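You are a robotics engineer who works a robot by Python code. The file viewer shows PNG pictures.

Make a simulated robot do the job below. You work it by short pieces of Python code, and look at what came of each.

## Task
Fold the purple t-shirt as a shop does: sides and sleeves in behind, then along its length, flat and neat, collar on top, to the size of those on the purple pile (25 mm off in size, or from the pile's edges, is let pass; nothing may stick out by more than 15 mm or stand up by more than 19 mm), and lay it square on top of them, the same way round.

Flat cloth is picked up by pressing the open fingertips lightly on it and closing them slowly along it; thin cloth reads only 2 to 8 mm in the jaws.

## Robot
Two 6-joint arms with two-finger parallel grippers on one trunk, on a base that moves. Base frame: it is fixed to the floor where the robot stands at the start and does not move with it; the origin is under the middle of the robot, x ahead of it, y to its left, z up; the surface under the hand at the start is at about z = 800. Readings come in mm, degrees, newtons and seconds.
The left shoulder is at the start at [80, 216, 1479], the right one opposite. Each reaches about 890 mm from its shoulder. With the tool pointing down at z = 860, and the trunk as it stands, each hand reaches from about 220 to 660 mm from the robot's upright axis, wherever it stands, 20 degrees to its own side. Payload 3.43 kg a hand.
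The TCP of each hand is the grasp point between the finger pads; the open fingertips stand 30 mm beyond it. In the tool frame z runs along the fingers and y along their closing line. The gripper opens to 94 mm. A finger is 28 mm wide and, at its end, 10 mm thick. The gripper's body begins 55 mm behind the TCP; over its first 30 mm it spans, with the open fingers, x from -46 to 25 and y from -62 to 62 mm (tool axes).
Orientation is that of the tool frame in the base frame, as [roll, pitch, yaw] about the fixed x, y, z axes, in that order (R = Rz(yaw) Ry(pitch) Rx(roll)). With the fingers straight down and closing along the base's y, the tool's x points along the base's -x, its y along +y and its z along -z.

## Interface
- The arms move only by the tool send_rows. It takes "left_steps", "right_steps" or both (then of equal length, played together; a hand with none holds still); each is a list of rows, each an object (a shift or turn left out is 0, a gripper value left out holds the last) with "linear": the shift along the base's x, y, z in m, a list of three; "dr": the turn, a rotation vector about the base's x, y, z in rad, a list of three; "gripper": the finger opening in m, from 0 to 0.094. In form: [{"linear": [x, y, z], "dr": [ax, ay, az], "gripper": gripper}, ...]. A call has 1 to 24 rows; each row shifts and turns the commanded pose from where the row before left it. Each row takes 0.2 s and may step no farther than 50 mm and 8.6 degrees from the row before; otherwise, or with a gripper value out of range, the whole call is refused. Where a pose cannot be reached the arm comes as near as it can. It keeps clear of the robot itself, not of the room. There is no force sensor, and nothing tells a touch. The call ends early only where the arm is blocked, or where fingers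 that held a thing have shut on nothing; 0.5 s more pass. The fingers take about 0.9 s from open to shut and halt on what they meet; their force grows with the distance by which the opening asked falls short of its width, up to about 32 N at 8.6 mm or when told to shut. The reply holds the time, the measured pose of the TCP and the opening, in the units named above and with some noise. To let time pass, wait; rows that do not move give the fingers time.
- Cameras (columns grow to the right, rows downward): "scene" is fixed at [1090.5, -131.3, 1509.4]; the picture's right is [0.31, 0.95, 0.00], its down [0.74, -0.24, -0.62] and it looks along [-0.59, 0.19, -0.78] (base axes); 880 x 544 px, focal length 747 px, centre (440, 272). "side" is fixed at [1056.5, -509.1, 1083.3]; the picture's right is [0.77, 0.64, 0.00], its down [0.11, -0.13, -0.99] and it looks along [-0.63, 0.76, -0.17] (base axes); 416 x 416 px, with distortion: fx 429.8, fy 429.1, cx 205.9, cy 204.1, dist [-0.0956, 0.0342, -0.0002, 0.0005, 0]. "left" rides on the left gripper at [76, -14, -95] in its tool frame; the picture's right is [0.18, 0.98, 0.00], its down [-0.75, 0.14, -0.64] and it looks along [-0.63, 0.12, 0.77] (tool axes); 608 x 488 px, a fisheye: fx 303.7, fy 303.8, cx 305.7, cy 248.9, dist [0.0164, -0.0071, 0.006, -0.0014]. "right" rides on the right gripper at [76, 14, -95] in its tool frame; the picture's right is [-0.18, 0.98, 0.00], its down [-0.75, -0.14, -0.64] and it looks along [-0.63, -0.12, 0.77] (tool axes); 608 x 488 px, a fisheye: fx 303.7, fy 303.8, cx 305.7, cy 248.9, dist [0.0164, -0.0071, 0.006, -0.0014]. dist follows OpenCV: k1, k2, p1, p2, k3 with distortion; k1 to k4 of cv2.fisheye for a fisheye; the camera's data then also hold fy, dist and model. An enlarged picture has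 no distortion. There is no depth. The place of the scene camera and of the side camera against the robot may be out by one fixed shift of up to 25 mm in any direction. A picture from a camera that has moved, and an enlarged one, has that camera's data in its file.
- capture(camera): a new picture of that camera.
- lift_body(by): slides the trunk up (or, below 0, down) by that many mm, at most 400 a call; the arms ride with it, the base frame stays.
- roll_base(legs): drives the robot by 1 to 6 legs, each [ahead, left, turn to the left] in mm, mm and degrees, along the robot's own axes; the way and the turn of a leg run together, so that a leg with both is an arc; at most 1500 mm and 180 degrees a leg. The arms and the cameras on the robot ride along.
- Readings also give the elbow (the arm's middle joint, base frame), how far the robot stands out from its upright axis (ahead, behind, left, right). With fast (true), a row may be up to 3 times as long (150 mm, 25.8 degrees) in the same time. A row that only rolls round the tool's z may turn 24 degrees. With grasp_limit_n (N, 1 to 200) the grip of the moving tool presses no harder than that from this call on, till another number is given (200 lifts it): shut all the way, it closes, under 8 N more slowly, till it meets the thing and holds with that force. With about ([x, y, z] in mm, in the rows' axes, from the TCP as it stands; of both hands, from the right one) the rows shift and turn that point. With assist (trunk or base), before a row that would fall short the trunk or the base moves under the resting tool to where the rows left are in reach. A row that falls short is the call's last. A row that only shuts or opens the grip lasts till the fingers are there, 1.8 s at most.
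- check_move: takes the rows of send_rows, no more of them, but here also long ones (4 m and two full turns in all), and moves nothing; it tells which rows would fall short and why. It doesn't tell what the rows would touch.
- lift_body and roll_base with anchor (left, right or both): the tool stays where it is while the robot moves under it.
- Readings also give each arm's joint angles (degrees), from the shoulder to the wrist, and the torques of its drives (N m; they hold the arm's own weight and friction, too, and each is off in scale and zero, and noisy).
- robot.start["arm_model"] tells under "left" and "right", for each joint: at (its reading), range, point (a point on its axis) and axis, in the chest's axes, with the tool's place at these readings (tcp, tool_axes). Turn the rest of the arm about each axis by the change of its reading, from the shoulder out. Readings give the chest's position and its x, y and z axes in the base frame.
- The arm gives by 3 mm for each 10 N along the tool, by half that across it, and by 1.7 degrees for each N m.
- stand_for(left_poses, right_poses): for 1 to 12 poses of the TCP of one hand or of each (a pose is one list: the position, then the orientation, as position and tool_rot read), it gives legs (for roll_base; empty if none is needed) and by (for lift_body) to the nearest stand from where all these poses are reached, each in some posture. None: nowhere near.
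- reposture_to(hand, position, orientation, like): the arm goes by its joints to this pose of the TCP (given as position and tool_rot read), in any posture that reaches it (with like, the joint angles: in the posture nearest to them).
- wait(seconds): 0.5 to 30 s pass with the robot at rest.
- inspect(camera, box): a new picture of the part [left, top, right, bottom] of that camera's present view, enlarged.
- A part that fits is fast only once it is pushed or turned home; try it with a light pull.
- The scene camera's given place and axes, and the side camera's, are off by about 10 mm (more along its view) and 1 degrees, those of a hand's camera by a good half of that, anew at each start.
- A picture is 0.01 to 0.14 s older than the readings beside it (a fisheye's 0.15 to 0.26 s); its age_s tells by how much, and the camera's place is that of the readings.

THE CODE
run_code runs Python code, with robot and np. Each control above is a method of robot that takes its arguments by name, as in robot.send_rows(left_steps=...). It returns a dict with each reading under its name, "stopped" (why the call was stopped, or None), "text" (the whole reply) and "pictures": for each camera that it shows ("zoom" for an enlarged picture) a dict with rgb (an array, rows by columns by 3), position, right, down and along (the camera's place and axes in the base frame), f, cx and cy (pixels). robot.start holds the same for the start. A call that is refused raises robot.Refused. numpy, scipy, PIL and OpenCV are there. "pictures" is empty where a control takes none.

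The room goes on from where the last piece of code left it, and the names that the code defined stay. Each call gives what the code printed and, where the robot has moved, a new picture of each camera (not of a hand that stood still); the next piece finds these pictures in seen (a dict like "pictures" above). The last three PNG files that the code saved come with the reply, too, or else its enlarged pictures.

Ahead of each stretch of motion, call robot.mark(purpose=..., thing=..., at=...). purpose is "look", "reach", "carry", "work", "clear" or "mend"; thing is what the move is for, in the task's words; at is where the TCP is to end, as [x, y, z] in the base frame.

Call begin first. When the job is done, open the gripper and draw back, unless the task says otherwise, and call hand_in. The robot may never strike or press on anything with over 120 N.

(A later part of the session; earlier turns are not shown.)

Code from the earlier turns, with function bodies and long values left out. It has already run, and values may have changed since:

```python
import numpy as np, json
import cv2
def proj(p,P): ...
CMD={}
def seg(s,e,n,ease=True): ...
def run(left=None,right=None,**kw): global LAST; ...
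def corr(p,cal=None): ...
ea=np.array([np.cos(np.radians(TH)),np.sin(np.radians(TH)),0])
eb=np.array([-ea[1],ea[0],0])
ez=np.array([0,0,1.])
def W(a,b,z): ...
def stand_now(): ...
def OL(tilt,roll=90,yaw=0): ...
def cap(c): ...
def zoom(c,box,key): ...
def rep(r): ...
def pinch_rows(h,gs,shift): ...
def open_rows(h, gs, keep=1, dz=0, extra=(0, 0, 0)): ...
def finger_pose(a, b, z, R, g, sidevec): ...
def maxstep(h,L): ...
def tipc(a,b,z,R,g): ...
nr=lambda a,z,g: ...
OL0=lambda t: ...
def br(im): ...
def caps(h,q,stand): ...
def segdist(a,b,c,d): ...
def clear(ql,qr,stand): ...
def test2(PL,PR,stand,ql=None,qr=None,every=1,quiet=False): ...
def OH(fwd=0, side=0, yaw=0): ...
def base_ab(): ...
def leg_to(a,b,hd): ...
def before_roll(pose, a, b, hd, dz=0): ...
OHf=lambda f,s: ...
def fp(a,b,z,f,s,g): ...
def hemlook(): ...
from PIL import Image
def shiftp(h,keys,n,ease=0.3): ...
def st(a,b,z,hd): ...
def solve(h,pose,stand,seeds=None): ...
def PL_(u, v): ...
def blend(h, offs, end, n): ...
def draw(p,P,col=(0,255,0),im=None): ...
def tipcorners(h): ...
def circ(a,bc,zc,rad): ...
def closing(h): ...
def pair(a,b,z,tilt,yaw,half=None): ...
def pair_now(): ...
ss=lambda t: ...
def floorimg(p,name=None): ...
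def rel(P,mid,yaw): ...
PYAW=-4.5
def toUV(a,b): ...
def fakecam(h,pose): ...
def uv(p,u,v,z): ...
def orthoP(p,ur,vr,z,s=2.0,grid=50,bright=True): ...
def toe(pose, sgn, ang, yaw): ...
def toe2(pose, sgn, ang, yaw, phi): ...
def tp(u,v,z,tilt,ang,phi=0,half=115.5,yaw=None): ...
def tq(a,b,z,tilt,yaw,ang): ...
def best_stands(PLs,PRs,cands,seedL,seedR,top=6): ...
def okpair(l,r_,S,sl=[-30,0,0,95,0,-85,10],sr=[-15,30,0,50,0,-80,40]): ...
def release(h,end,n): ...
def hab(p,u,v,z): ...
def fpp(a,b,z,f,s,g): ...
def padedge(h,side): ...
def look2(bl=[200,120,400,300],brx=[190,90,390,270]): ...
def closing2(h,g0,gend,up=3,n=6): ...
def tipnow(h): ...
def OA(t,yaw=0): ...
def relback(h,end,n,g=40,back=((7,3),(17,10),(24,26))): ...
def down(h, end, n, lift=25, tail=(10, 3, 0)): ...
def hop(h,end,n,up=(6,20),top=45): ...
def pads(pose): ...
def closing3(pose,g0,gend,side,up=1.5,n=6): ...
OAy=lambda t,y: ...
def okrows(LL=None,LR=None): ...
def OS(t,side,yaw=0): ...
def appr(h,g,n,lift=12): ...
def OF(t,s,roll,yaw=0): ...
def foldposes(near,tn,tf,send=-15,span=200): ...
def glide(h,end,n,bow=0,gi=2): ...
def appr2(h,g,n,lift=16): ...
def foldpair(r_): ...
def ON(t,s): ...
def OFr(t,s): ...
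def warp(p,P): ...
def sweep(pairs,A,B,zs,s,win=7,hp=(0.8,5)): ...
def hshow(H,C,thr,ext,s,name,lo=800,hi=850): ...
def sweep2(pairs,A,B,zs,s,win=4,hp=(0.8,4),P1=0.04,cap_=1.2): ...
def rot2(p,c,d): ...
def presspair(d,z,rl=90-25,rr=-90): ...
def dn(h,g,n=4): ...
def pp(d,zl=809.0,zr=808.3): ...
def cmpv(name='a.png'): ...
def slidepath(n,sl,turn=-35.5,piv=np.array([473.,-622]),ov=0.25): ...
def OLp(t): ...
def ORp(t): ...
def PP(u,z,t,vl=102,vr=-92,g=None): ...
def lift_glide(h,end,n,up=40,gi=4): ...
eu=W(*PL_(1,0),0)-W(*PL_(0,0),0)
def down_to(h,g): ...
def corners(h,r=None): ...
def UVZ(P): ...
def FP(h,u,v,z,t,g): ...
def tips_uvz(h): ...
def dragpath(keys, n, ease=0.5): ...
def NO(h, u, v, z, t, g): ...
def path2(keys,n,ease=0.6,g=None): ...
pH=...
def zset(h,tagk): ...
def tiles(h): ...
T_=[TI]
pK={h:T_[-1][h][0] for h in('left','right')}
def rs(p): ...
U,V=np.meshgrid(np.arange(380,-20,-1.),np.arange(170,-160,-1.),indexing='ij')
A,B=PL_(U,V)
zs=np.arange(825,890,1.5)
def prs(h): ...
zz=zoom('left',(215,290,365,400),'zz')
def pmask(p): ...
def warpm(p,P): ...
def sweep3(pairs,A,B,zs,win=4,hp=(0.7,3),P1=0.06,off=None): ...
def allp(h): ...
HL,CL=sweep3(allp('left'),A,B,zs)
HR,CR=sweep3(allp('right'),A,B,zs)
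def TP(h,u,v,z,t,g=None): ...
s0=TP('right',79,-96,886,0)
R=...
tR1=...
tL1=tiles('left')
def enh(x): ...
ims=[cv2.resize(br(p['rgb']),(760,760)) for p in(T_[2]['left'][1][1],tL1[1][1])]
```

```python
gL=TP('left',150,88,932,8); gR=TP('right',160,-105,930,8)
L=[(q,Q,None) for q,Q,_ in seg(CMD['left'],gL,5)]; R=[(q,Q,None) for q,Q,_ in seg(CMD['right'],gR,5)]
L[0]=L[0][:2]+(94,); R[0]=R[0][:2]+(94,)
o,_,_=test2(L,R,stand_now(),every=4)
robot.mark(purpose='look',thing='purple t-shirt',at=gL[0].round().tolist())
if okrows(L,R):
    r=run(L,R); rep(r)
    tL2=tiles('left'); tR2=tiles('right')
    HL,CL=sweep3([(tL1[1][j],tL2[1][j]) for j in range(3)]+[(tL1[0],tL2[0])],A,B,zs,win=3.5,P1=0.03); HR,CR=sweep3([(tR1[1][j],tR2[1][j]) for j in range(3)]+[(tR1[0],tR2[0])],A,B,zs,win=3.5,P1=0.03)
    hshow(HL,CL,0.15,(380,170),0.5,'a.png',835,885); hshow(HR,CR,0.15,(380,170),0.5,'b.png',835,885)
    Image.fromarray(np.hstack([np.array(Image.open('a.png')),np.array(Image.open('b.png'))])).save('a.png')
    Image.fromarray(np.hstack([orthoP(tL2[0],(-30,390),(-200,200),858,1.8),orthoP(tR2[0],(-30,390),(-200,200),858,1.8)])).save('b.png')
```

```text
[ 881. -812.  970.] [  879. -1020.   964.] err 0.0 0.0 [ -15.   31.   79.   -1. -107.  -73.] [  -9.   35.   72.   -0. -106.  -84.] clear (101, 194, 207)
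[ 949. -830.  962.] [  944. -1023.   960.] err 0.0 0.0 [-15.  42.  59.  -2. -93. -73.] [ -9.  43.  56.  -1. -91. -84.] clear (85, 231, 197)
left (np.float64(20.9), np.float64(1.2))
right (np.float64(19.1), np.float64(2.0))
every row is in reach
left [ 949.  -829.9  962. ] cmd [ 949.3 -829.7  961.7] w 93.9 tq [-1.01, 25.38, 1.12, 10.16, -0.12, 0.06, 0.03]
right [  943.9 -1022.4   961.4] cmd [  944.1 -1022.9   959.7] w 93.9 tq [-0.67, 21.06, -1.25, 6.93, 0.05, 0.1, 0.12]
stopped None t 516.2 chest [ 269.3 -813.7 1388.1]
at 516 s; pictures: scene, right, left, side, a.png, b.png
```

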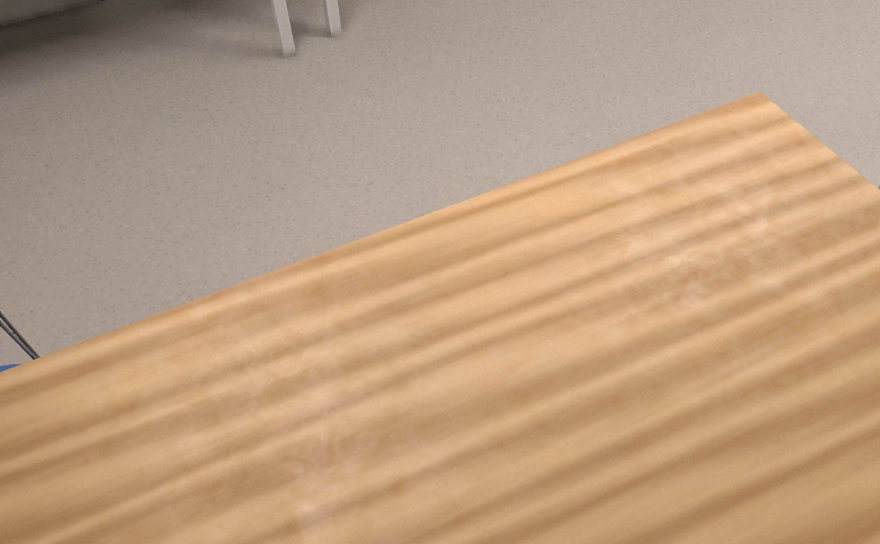

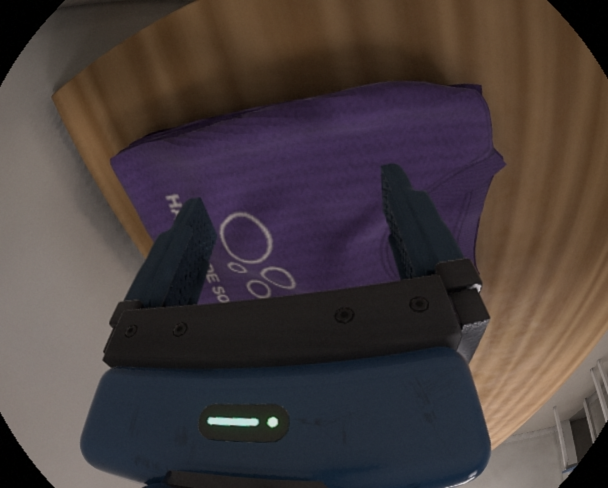

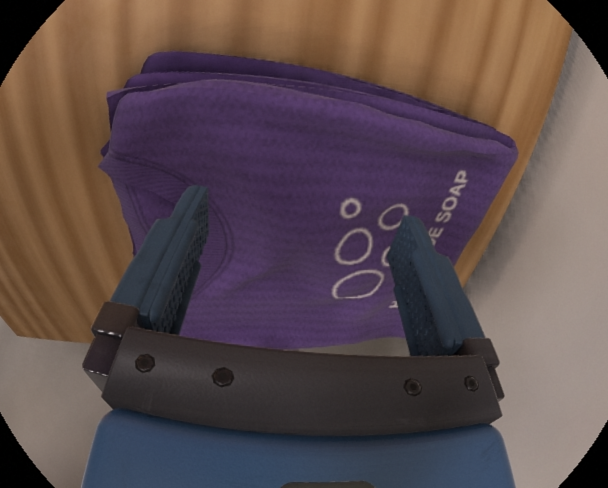

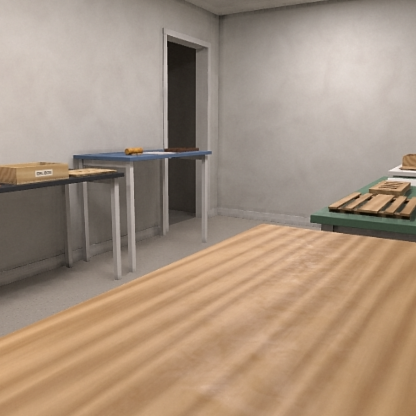

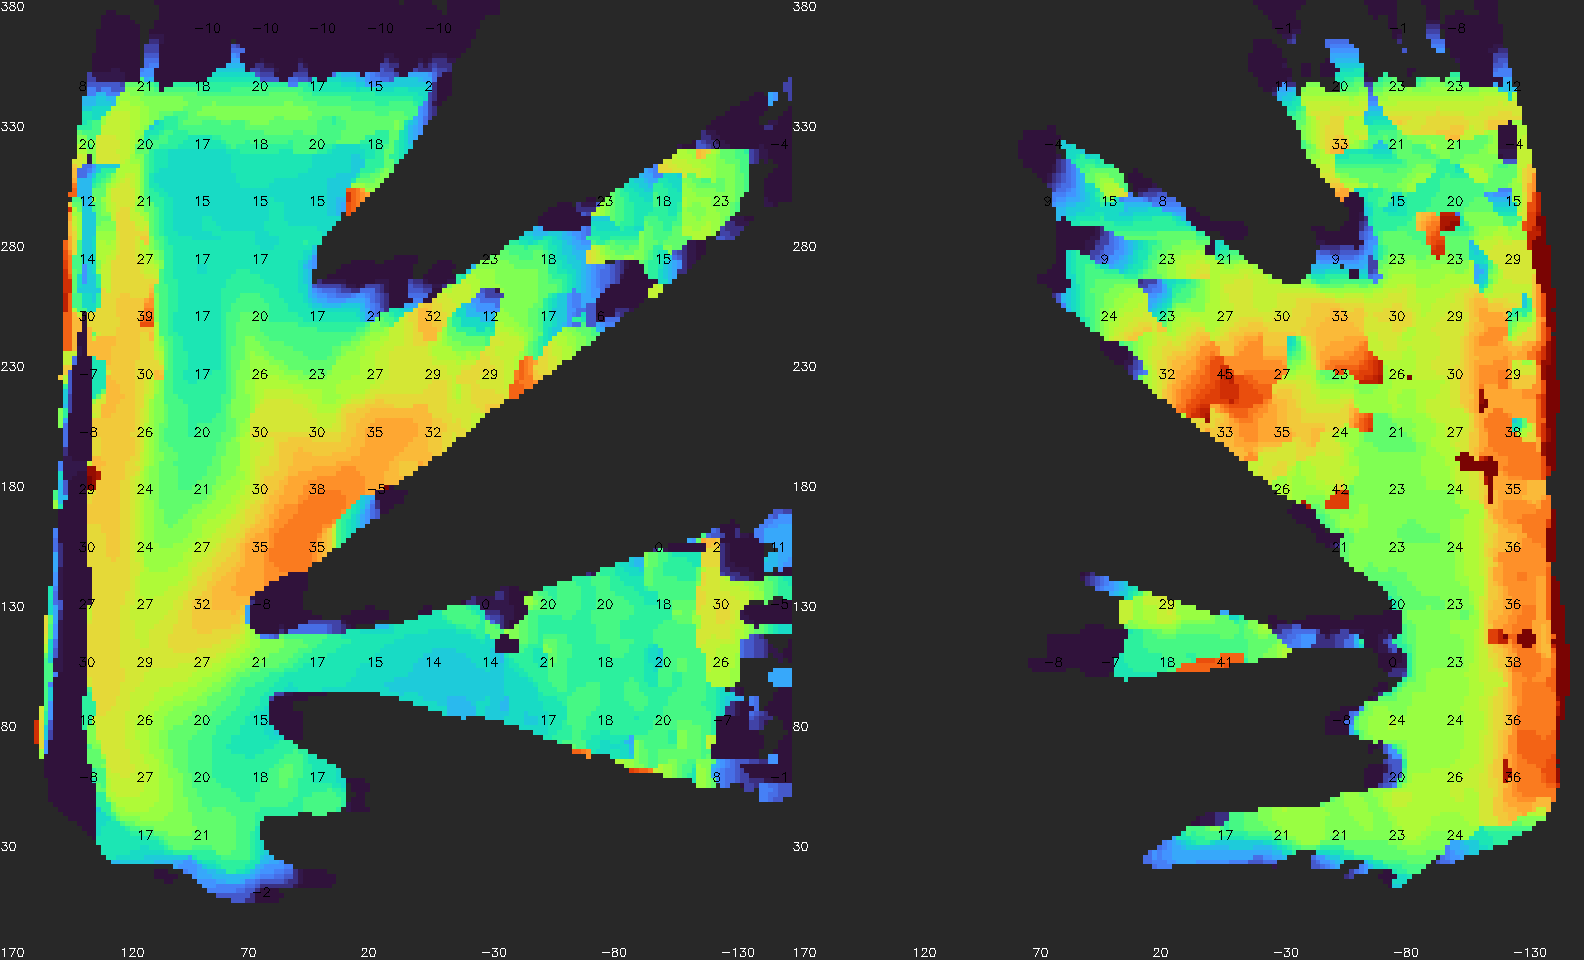

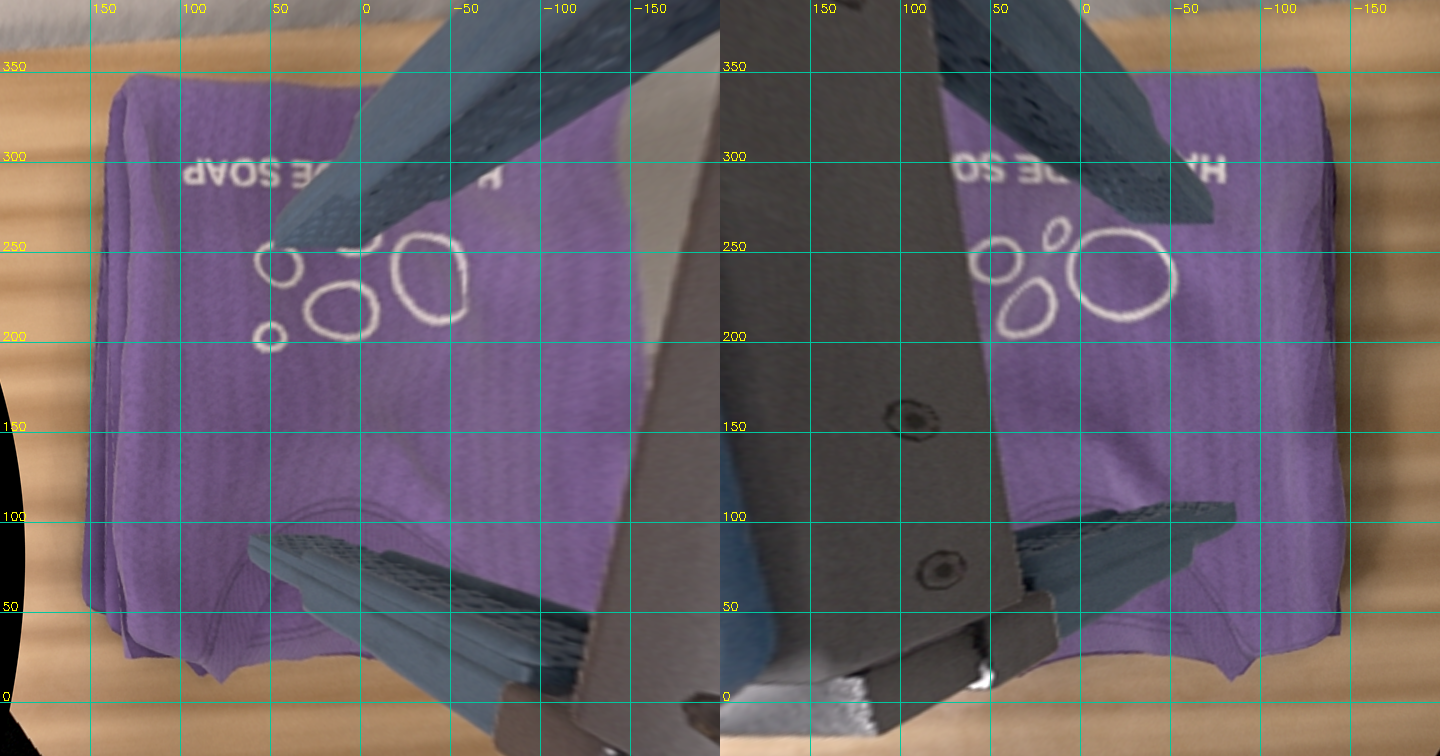

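```python
zL=[zoom('left',b,'t') for b in((200,130,340,270),(270,170,410,310),(200,210,340,350))]
zR=[zoom('right',b,'t') for b in((205,170,345,310),(270,170,410,310))]
zs2=np.arange(840,886,0.75)
best=None
U2,V2=np.meshgrid(np.arange(270,90,-1.),np.arange(90,-110,-1.),indexing='ij'); A2,B2=PL_(U2,V2)
for du in(0,1.5,3,4.5):
    H2,C2=sweep3([(a_,b_) for a_ in zL for b_ in zR],A2,B2,zs2,win=4,hp=(0.9,3.5),P1=0.03,off={'right':du*eu})
    print(du,C2.mean())
    if best is None or C2.mean()>best[0]: best=(C2.mean(),du,H2,C2)
hshow(best[2],best[3],0.15,(270,90),0.5,'a.png',835,885)
# before-stroke maps fill the places hidden by fingers
HL0,CL0=sweep3(allp('left'),A,B,zs); HR0,CR0=sweep3(allp('right'),A,B,zs)
Us,Vs=U[::2,::2],V[::2,::2]
M=np.full(Us.shape,np.nan)
for H_,C_,th,reg in((HR0,CR0,0.5,Vs<30),(HL0,CL0,0.5,Vs>-30),(HR,CR,0.35,Vs<-60),(HL,CL,0.35,Vs>20)):
    m=(C_>th)&reg&(H_>842); M[m]=H_[m]
ins=(Us>35)&(Us<345)&(Vs<132)&(Vs>-132)
x=M[ins&np.isfinite(M)]-835; print('cover',np.isfinite(M[ins]).mean(),'pcts',np.percentile(x,[5,25,50,75,90,98,99.5]).round(1),'mean',x.mean())
hshow(np.nan_to_num(M,nan=800),np.isfinite(M)*1.,0.5,(380,170),0.5,'b.png',835,885)
```

```text
0 0.620478
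1.5 0.666367
3 0.48924133
4.5 0.45046082
cover 0.9762620044324058 pcts [14.  18.5 23.  27.5 32.  38.  42.5] mean 23.53014175452757
at 516 s; pictures: a.png, b.png
```

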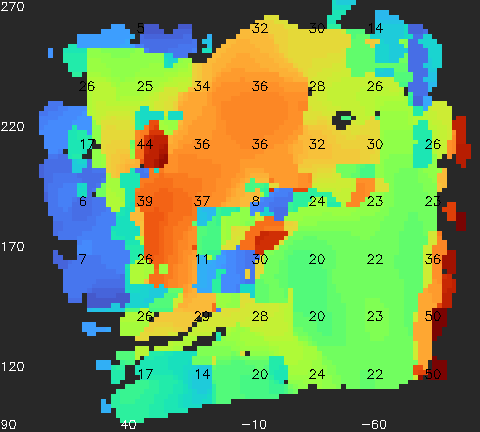

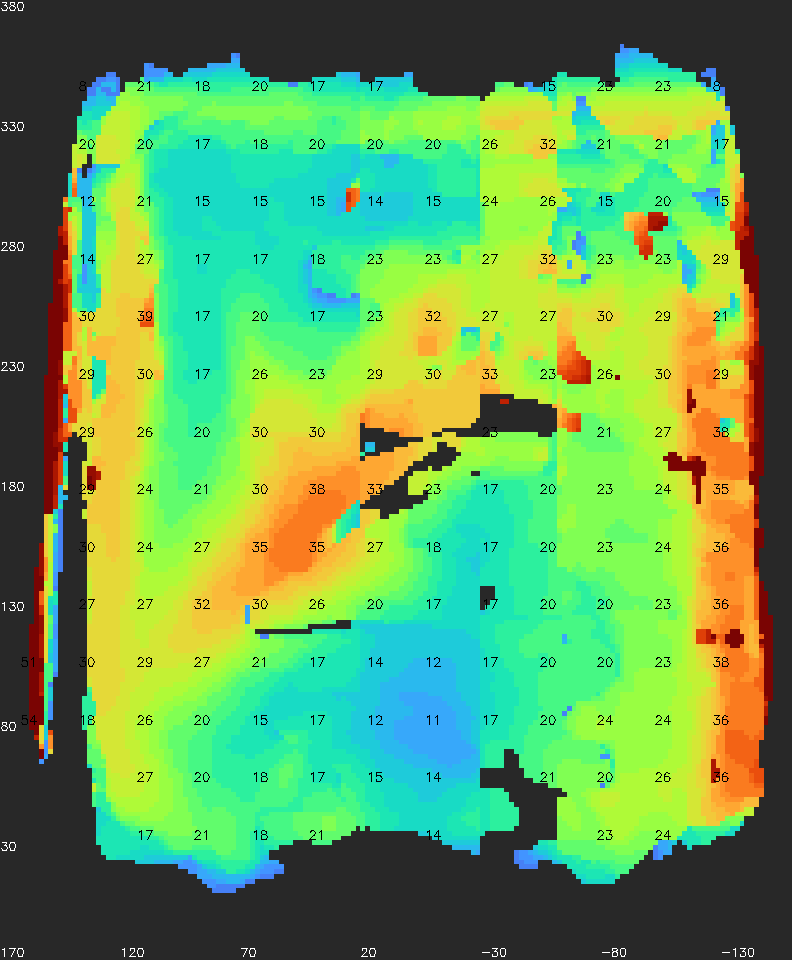

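```python
def TY(u,v,z,t,yaw,g=None): return tipc(*PL_(u,v),z,OL(t,90,PYAW+yaw),g)
for t in(0,3,6,9):
    P=[TY(166,44,z,t,-46) for z in(885,853)]
    test2(P,[TP('right',95,-108,945,4)]*2,stand_now())
```

```text
[ 966. -875.  915.] [  881. -1021.   975.] err 12.4 0.0 [ -17.   61.   12.    0.  -71. -116.] [  -9.   34.   75.   -0. -105.  -84.] clear (65, 220, 161)
[ 966. -875.  883.] [  881. -1021.   975.] err 22.1 0.0 [ -17.   59.   12.    0.  -67. -116.] [  -9.   34.   75.   -0. -105.  -84.] clear (69, 220, 131)
[ 965. -874.  915.] [  881. -1021.   975.] err 5.1 0.0 [ -17.   61.   12.    1.  -70. -117.] [  -9.   34.   75.   -0. -105.  -84.] clear (68, 220, 157)
[ 965. -874.  883.] [  881. -1021.   975.] err 14.9 0.0 [ -17.   58.   12.    1.  -65. -117.] [  -9.   34.   75.   -0. -105.  -84.] clear (73, 220, 127)
[ 964. -873.  915.] [  881. -1021.   975.] err 0.0 0.0 [ -16.   56.   23.    3.  -73. -118.] [  -9.   34.   75.   -0. -105.  -84.] clear (70, 220, 154)
[ 964. -873.  883.] [  881. -1021.   975.] err 8.0 0.0 [ -16.   58.   12.    3.  -64. -118.] [  -9.   34.   75.   -0. -105.  -84.] clear (78, 220, 124)
[ 963. -872.  915.] [  881. -1021.   975.] err 0.0 0.0 [ -16.   50.   34.    4.  -76. -119.] [  -9.   34.   75.   -0. -105.  -84.] clear (72, 220, 151)
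[ 963. -872.  883.] [  881. -1021.   975.] err 1.2 0.0 [ -16.   58.   12.    5.  -62. -120.] [  -9.   34.   75.   -0. -105.  -84.] clear (83, 220, 120)
at 516 s; pictures: none, as the robot has not moved
```

```python
a1=orthoP(tL1[1][0],(-15,105),(55,165),845,6,grid=10); a2=orthoP(tL2[1][0],(-15,105),(55,165),845,6,grid=10)
Image.fromarray(enh(np.hstack([a1,a2]))).save('a.png')
a1=orthoP(tR1[1][0],(-15,105),(-165,-55),845,6,grid=10); a2=orthoP(tR2[1][0],(-15,105),(-165,-55),845,6,grid=10)
Image.fromarray(enh(np.hstack([a1,a2]))).save('b.png')
for p in(tL1[0],tL2[0],tR1[0],tR2[0]): print(UVZ(corr(p)['position']))
```

```text
[  43.7  184.6 1061.3]
[ 118.5  170.6 1049.2]
[  57.  -187.6 1073.7]
[ 118.8 -184.7 1064.2]
at 516 s; pictures: a.png, b.png
```

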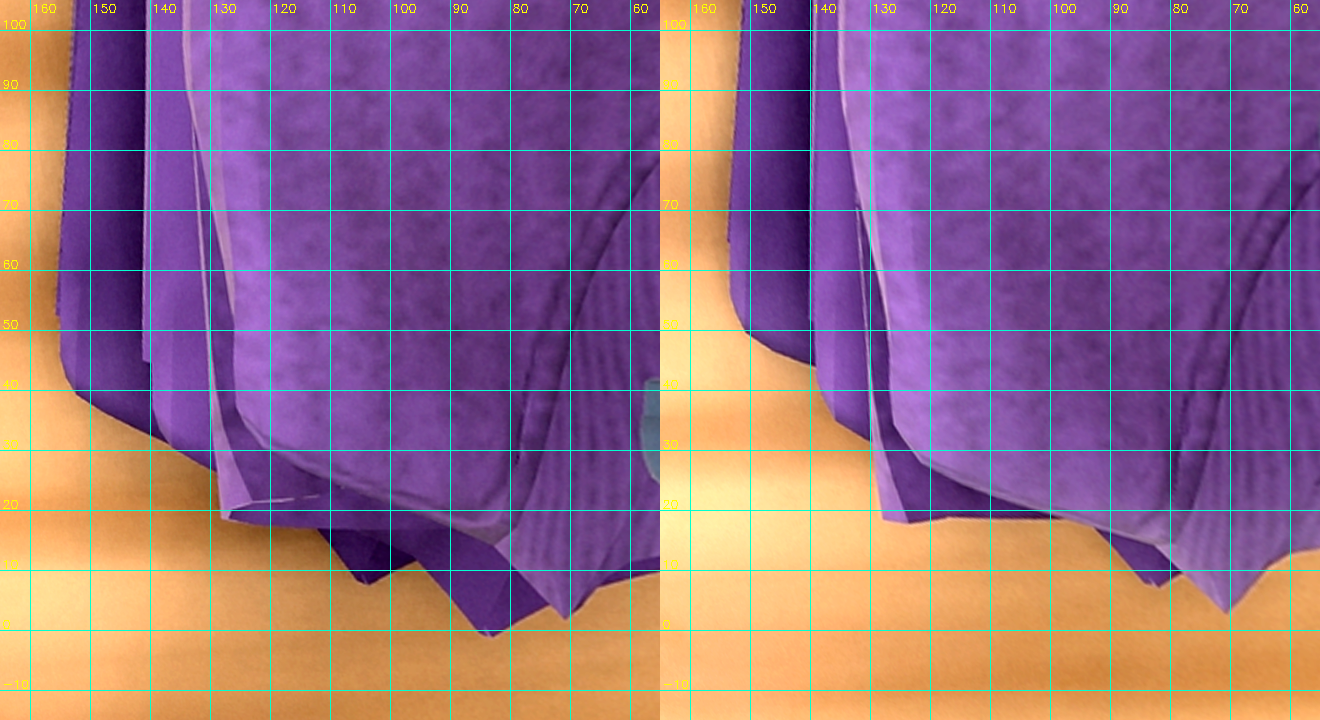

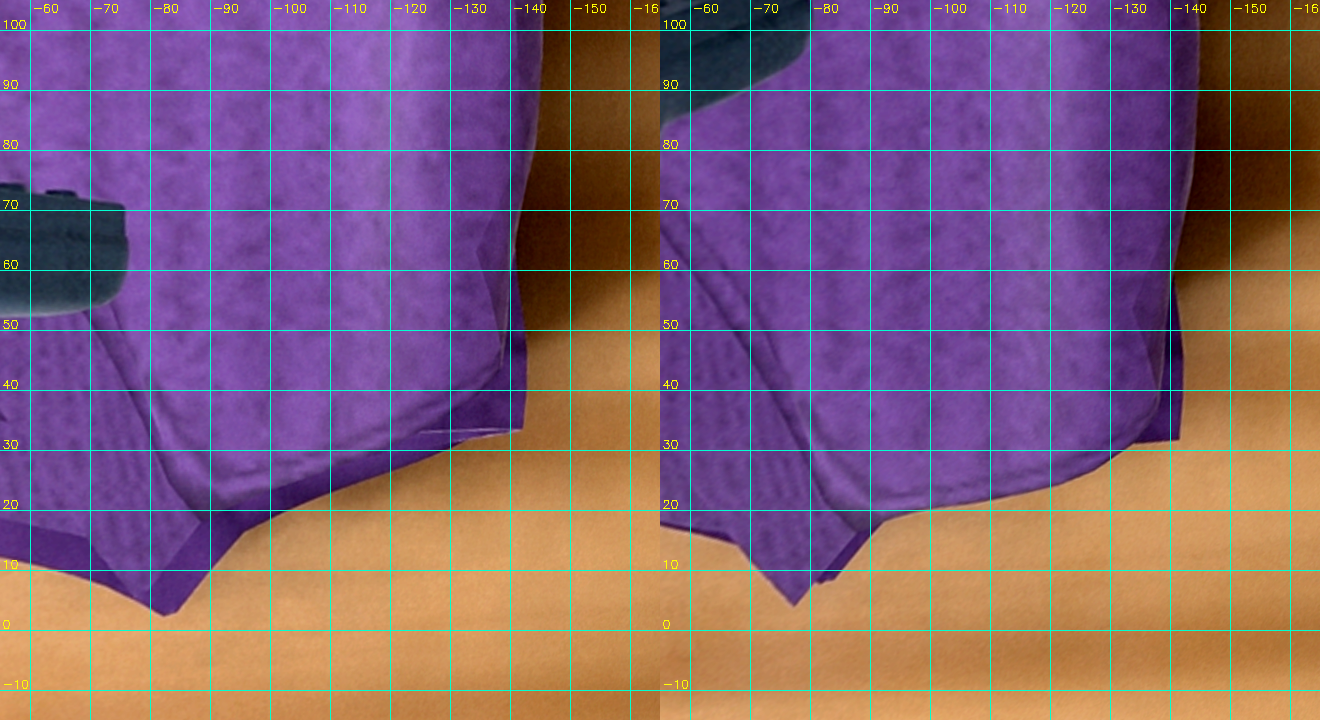

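```python
s0=TP('left',86,109,880,0)
L=[(q,Q,None) for q,Q,_ in seg(CMD['left'],s0,5)]; L[0]=L[0][:2]+(24,)
L+=[TP('left',u,v,z,0) for u,v,z in((86,109.5,868),(85,110,859),(83.5,110.5,854),(79,111,853.5),(74.5,111.5,853.5),(71.5,112,853.5),(71,112,855),(70.5,112,866),(68,110,890),(63,106,920),(58,102,938))]
L[-2]=L[-2][:2]+(94,); L[-1]=TP('left',58,102,938,2); L[-2]=TP('left',63,106,920,1)[:2]+(94,)
gR=TP('right',62,-108,942,3)
R=[(q,Q,None) for q,Q,_ in seg(CMD['right'],gR,7)]; R+=[R[-1]]*(len(L)-len(R))
o,_,_=test2(L,R,stand_now(),every=5)
robot.mark(purpose='work',thing='purple t-shirt',at=L[10][0].round().tolist())
if okrows(L,R):
    r=run(L,R); rep(r)
    tL3=tiles('left'); tR3=tiles('right')
    a1=orthoP(tL1[1][0],(-15,105),(55,165),845,6,grid=10); a2=orthoP(tL3[1][0],(-15,105),(55,165),845,6,grid=10)
    Image.fromarray(enh(np.hstack([a1,a2]))).save('a.png')
    Image.fromarray(np.hstack([orthoP(tL1[0],(-30,390),(-200,200),858,1.8),orthoP(tL3[0],(-30,390),(-200,200),858,1.8)])).save('b.png')
    print(UVZ(corr(tL3[0])['position']))
```

```text
[ 940. -826.  954.] [  935. -1022.   961.] err 0.0 0.0 [-14.  40.  60.  -2. -94. -73.] [ -9.  41.  59.  -1. -93. -84.] clear (89, 228, 193)
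[ 891. -804.  898.] [  858. -1019.   971.] err 0.0 0.0 [-13.  34.  62.   0. -96. -74.] [  -9.   30.   81.   -0. -108.  -83.] clear (117, 205, 142)
[ 877. -800.  884.] [  849. -1018.   972.] err 0.0 0.0 [-14.  31.  65.   0. -95. -74.] [  -9.   29.   83.   -0. -109.  -83.] clear (119, 195, 128)
[ 862. -809.  968.] [  849. -1018.   972.] err 0.0 0.0 [ -15.   29.   82.   -1. -110.  -72.] [  -9.   29.   83.   -0. -109.  -83.] clear (102, 186, 211)
left (np.float64(30.8), np.float64(2.0))
right (np.float64(17.1), np.float64(0.9))
every row is in reach
left [ 861.  -808.4  967.9] cmd [ 861.8 -808.8  968. ] w 93.9 tq [-0.9, 22.58, 0.59, 8.7, -0.09, 0.01, 0.07]
right [  849.  -1017.2   973.6] cmd [  848.8 -1018.4   972. ] w 93.9 tq [-0.41, 17.64, -1.3, 6.52, 0.08, 0.04, 0.08]
stopped None t 520.0 chest [ 270.  -813.5 1388.1]
[  38.1  185.8 1057. ]
at 520 s; pictures: scene, right, left, side, a.png, b.png
```

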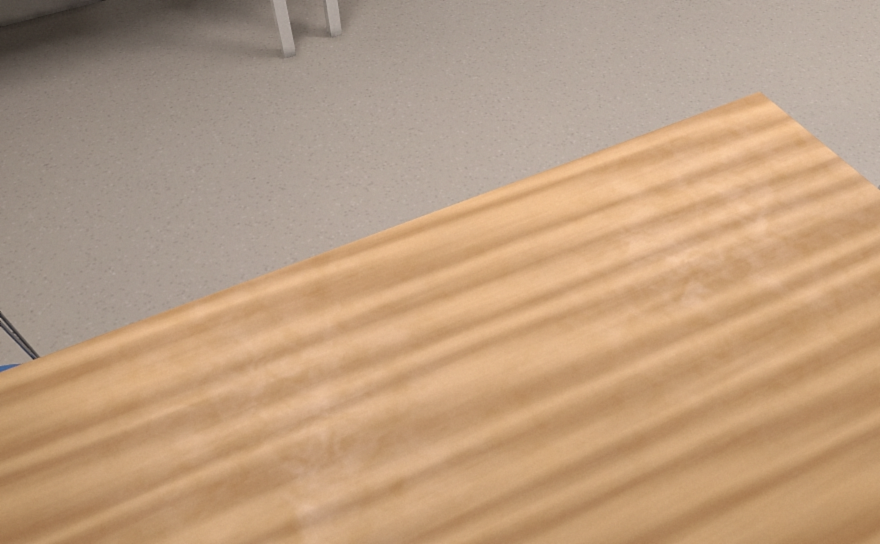

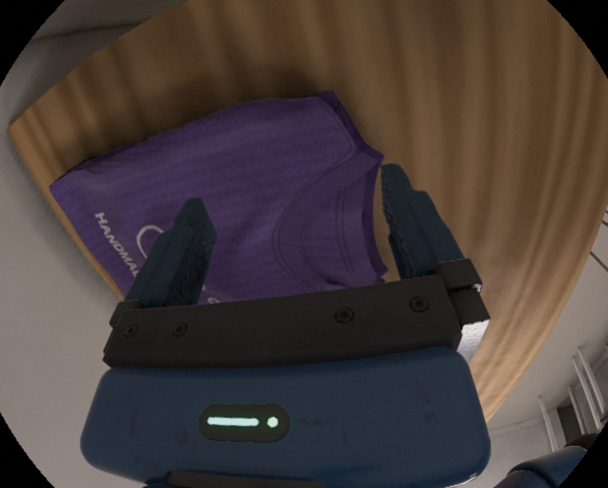

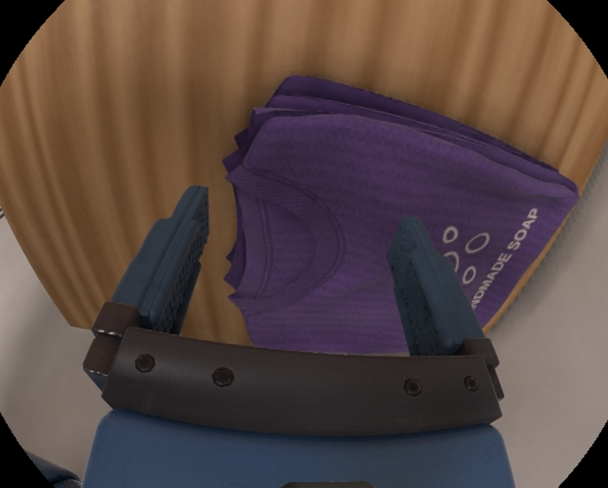

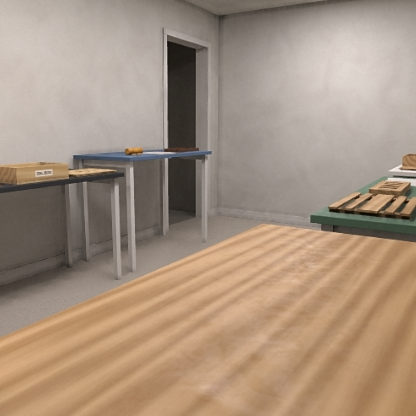

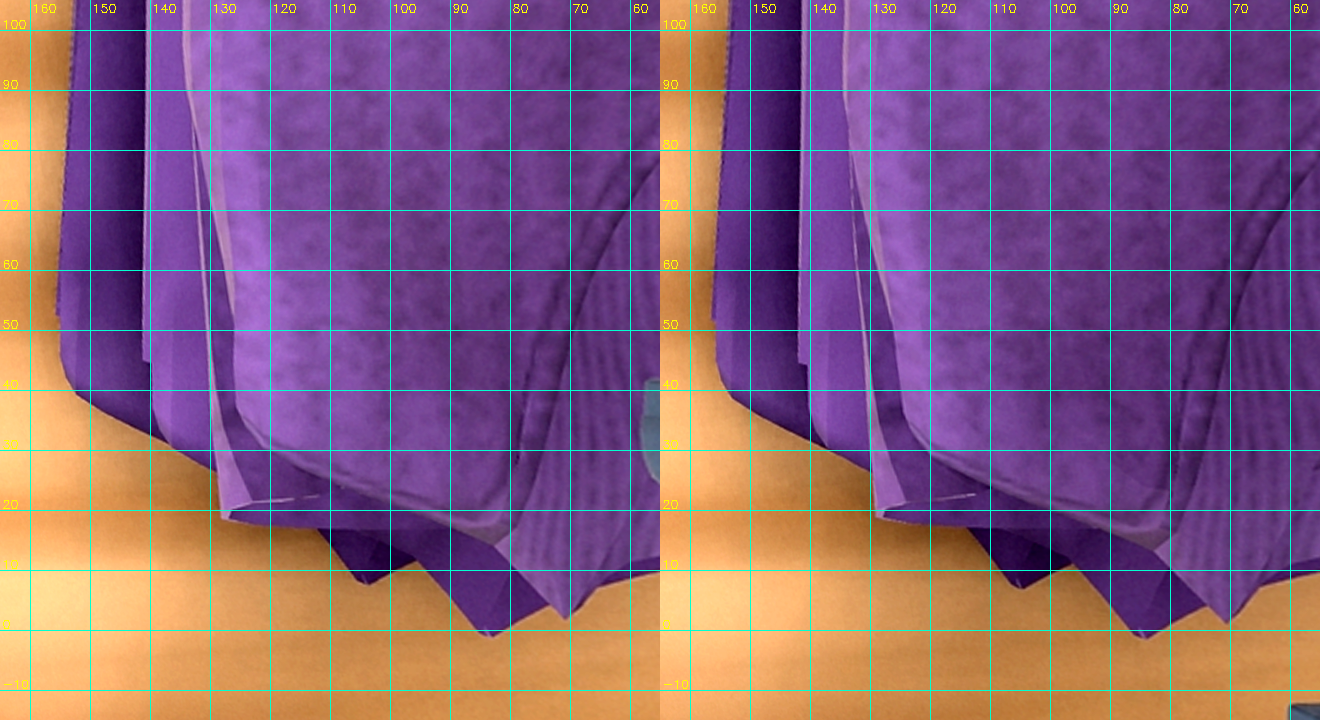

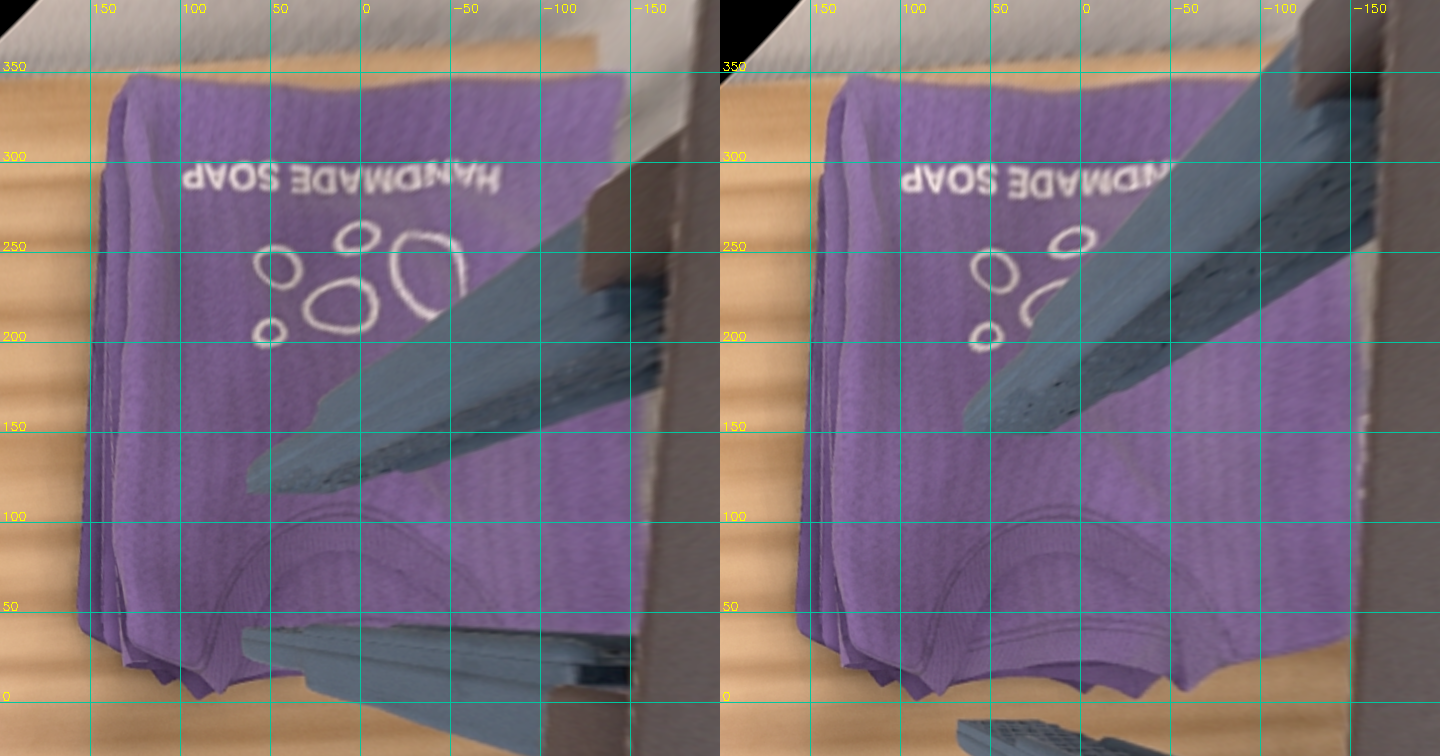

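```python
gL=TP('left',-95,112,965,14); gR=TP('right',-95,-112,965,14)
L=[(q,Q,None) for q,Q,_ in seg(CMD['left'],gL,7)]; R=[(q,Q,None) for q,Q,_ in seg(CMD['right'],gR,7)]
o,_,_=test2(L,R,stand_now(),every=3)
robot.mark(purpose='clear',thing='purple t-shirt',at=gL[0].round().tolist())
if okrows(L,R):
    r=run(L,R); rep(r)
    tL4=tiles('left'); tR4=tiles('right')
    HL2,CL2=sweep3([(tL3[1][j],t[1][j]) for j in range(3) for t in(tL2,tL4)],A,B,zs,win=3.5,P1=0.05); HR2,CR2=sweep3([(tR3[1][j],t[1][j]) for j in range(3) for t in(tR2,tR4)],A,B,zs,win=3.5,P1=0.05)
    hshow(HL2,CL2,0.15,(380,170),0.5,'a.png',835,885); hshow(HR2,CR2,0.15,(380,170),0.5,'b.png',835,885)
    Image.fromarray(np.hstack([np.array(Image.open('a.png')),np.array(Image.open('b.png'))])).save('a.png')
    ims=[]
    for h,p in(('left',tL4[0]),('right',tR4[0])):
        P=np.array([W(*PL_(u,v),840) for u in(-10,360) for v in(-150,155)]); x,y,ok=proj(corr(p),P); cx,cy=(x.min()+x.max())/2,(y.min()+y.max())/2; s=max(np.ptp(x),np.ptp(y))/2+10
        ims.append(cv2.resize(br(zoom(h,[max(0,cx-s),max(0,cy-s),min(608,cx+s),min(488,cy+s)],'f'+h)['rgb']),(800,800)))
    Image.fromarray(np.hstack(ims)).save('b.png')
```

```text
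[ 846. -807.  971.] [  833. -1018.   974.] err 0.0 0.0 [ -16.   26.   88.   -1. -111.  -72.] [ -10.   26.   89.   -1. -111.  -83.] clear (103, 173, 212)
[ 769. -796.  983.] [  753. -1013.   985.] err 0.0 0.0 [ -20.   13.  110.   -4. -115.  -69.] [ -11.   12.  111.   -2. -114.  -82.] clear (110, 121, 182)
[ 704. -786.  994.] [  686. -1010.   994.] err 0.1 0.0 [ -25.    3.  125.   -7. -115.  -66.] [ -13.    1.  127.   -3. -114.  -81.] clear (116, 93, 168)
left (np.float64(28.7), np.float64(2.1))
right (np.float64(29.2), np.float64(2.0))
every row is in reach
left [ 703.7 -786.6  993.9] cmd [ 703.8 -786.3  994.1] w 93.9 tq [-0.84, 11.89, 0.82, 8.77, -0.07, 0.07, 0.13]
right [  687.1 -1009.6   995.2] cmd [  686.3 -1009.6   994.1] w 93.9 tq [-0.08, 9.49, -1.27, 5.71, 0.14, 0.14, 0.06]
stopped None t 522.0 chest [ 270.2 -813.9 1388.1]
at 522 s; pictures: scene, right, left, side, a.png, b.png
```

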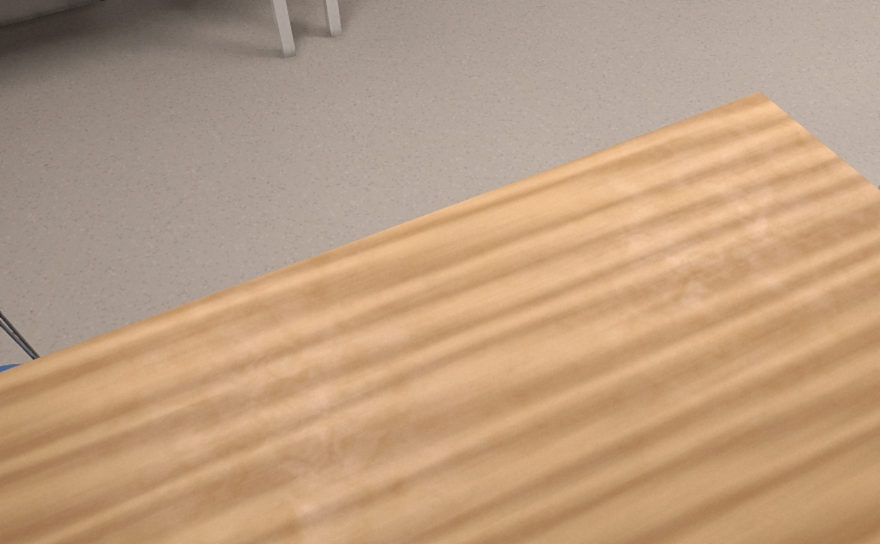

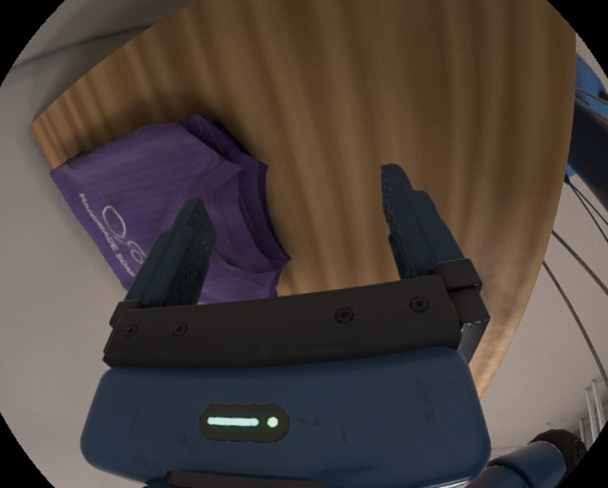

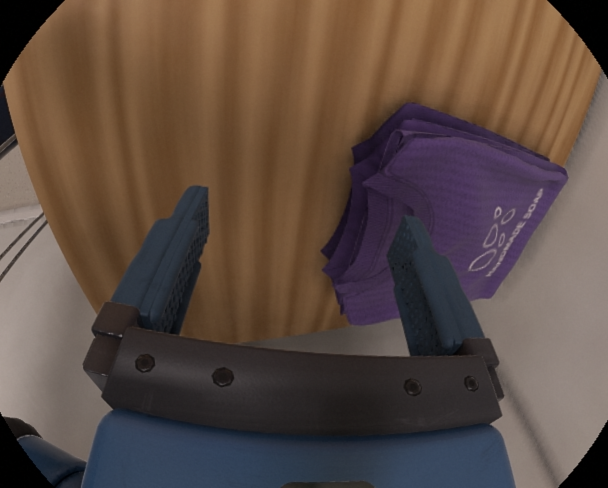

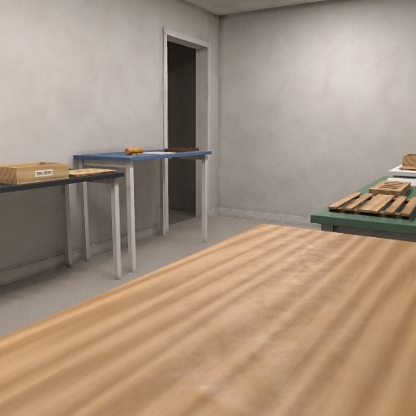

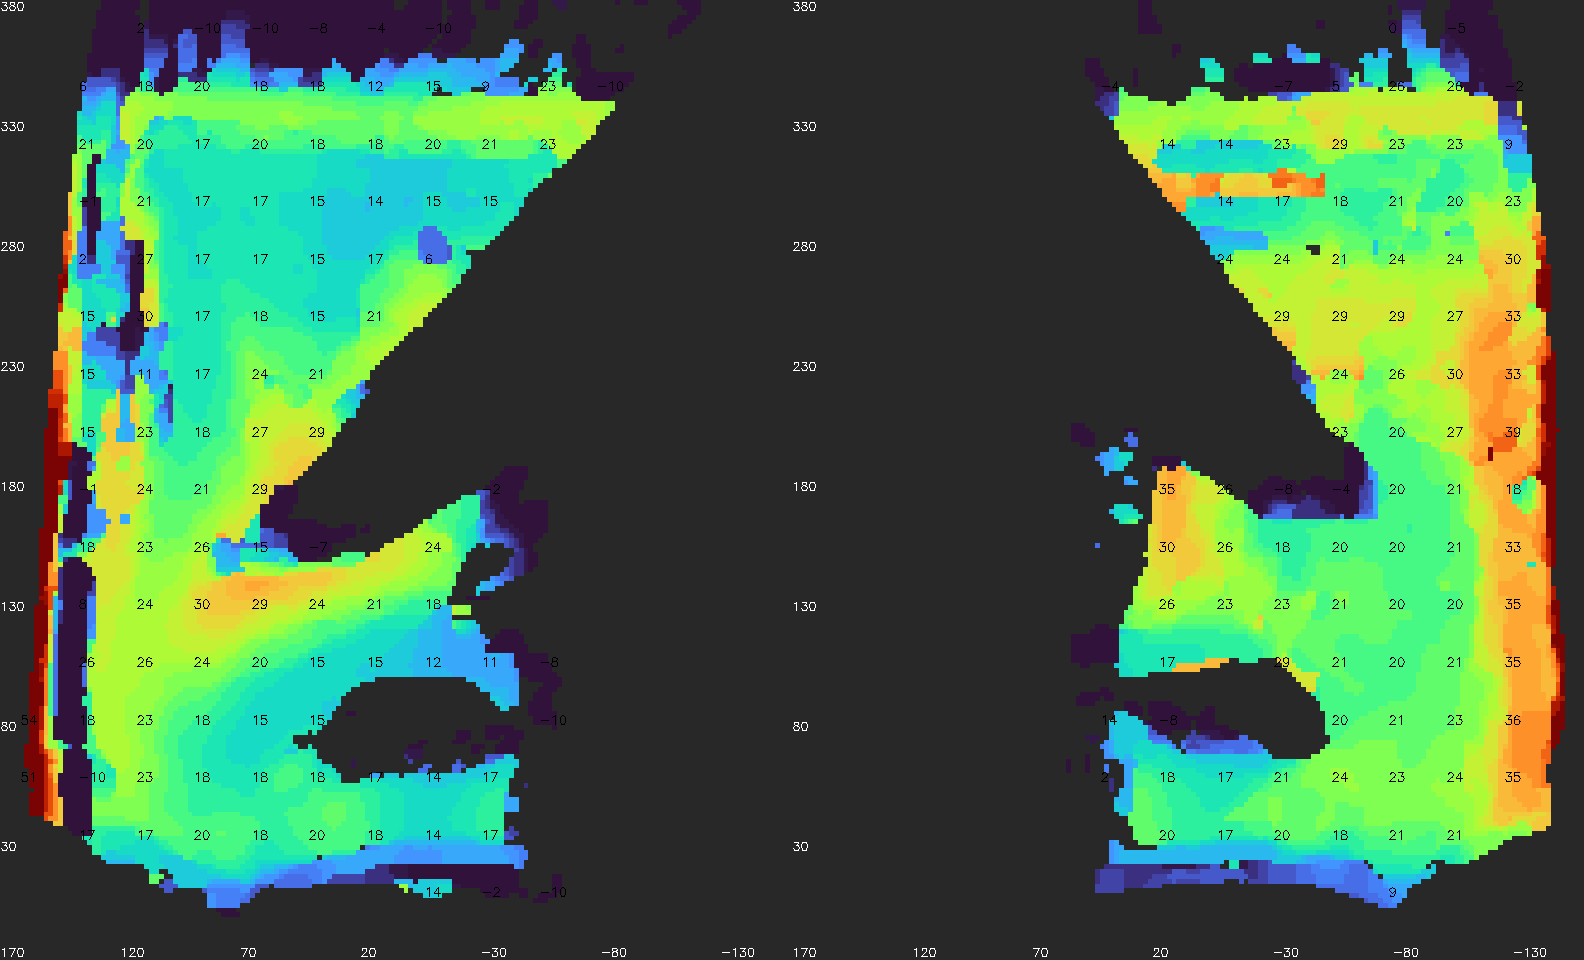

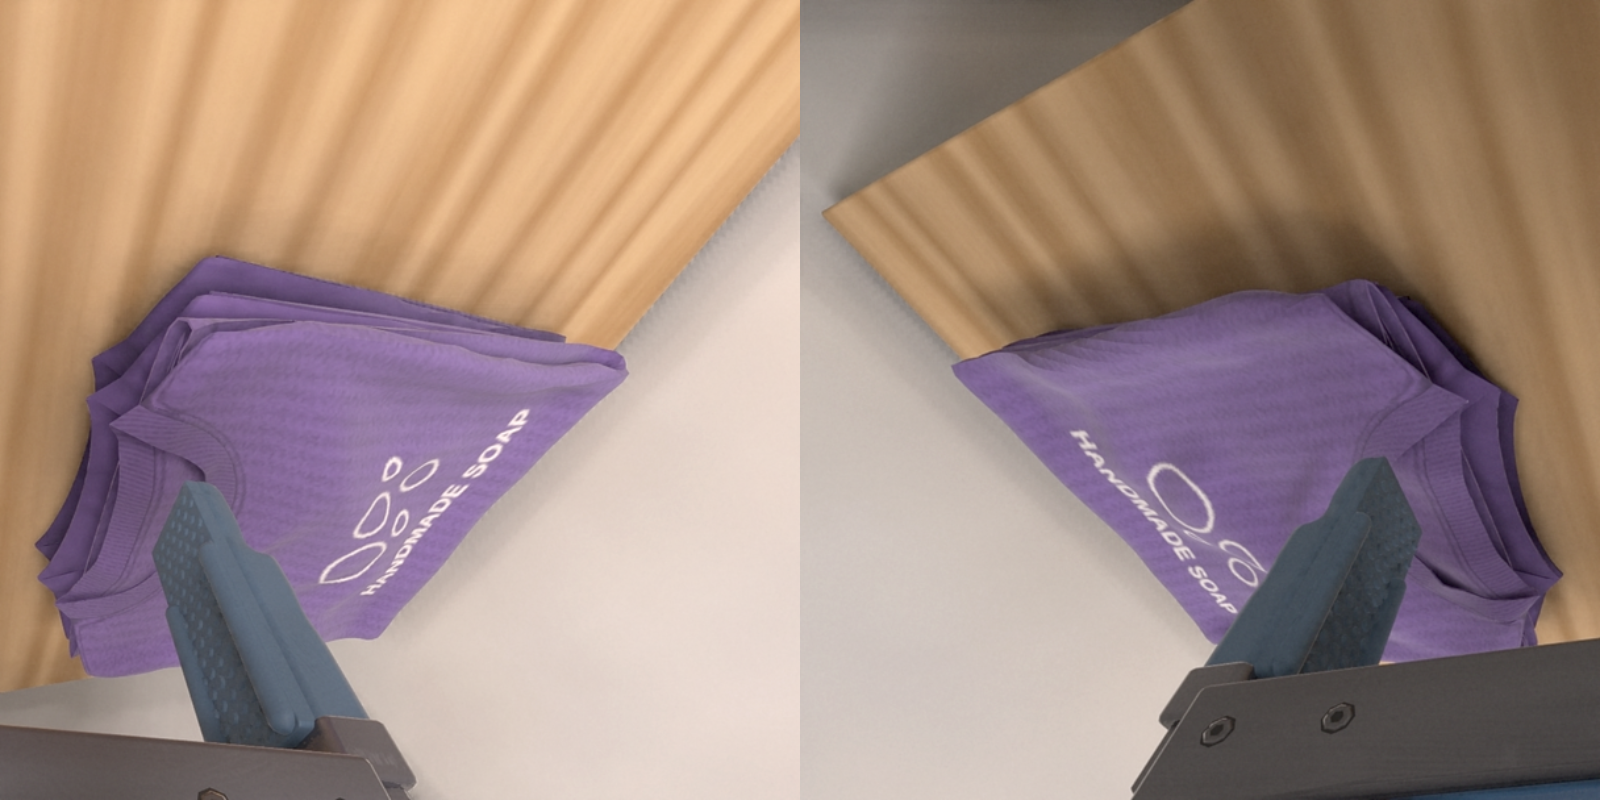

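Request:
hand_in()

```text
Handed in.
```

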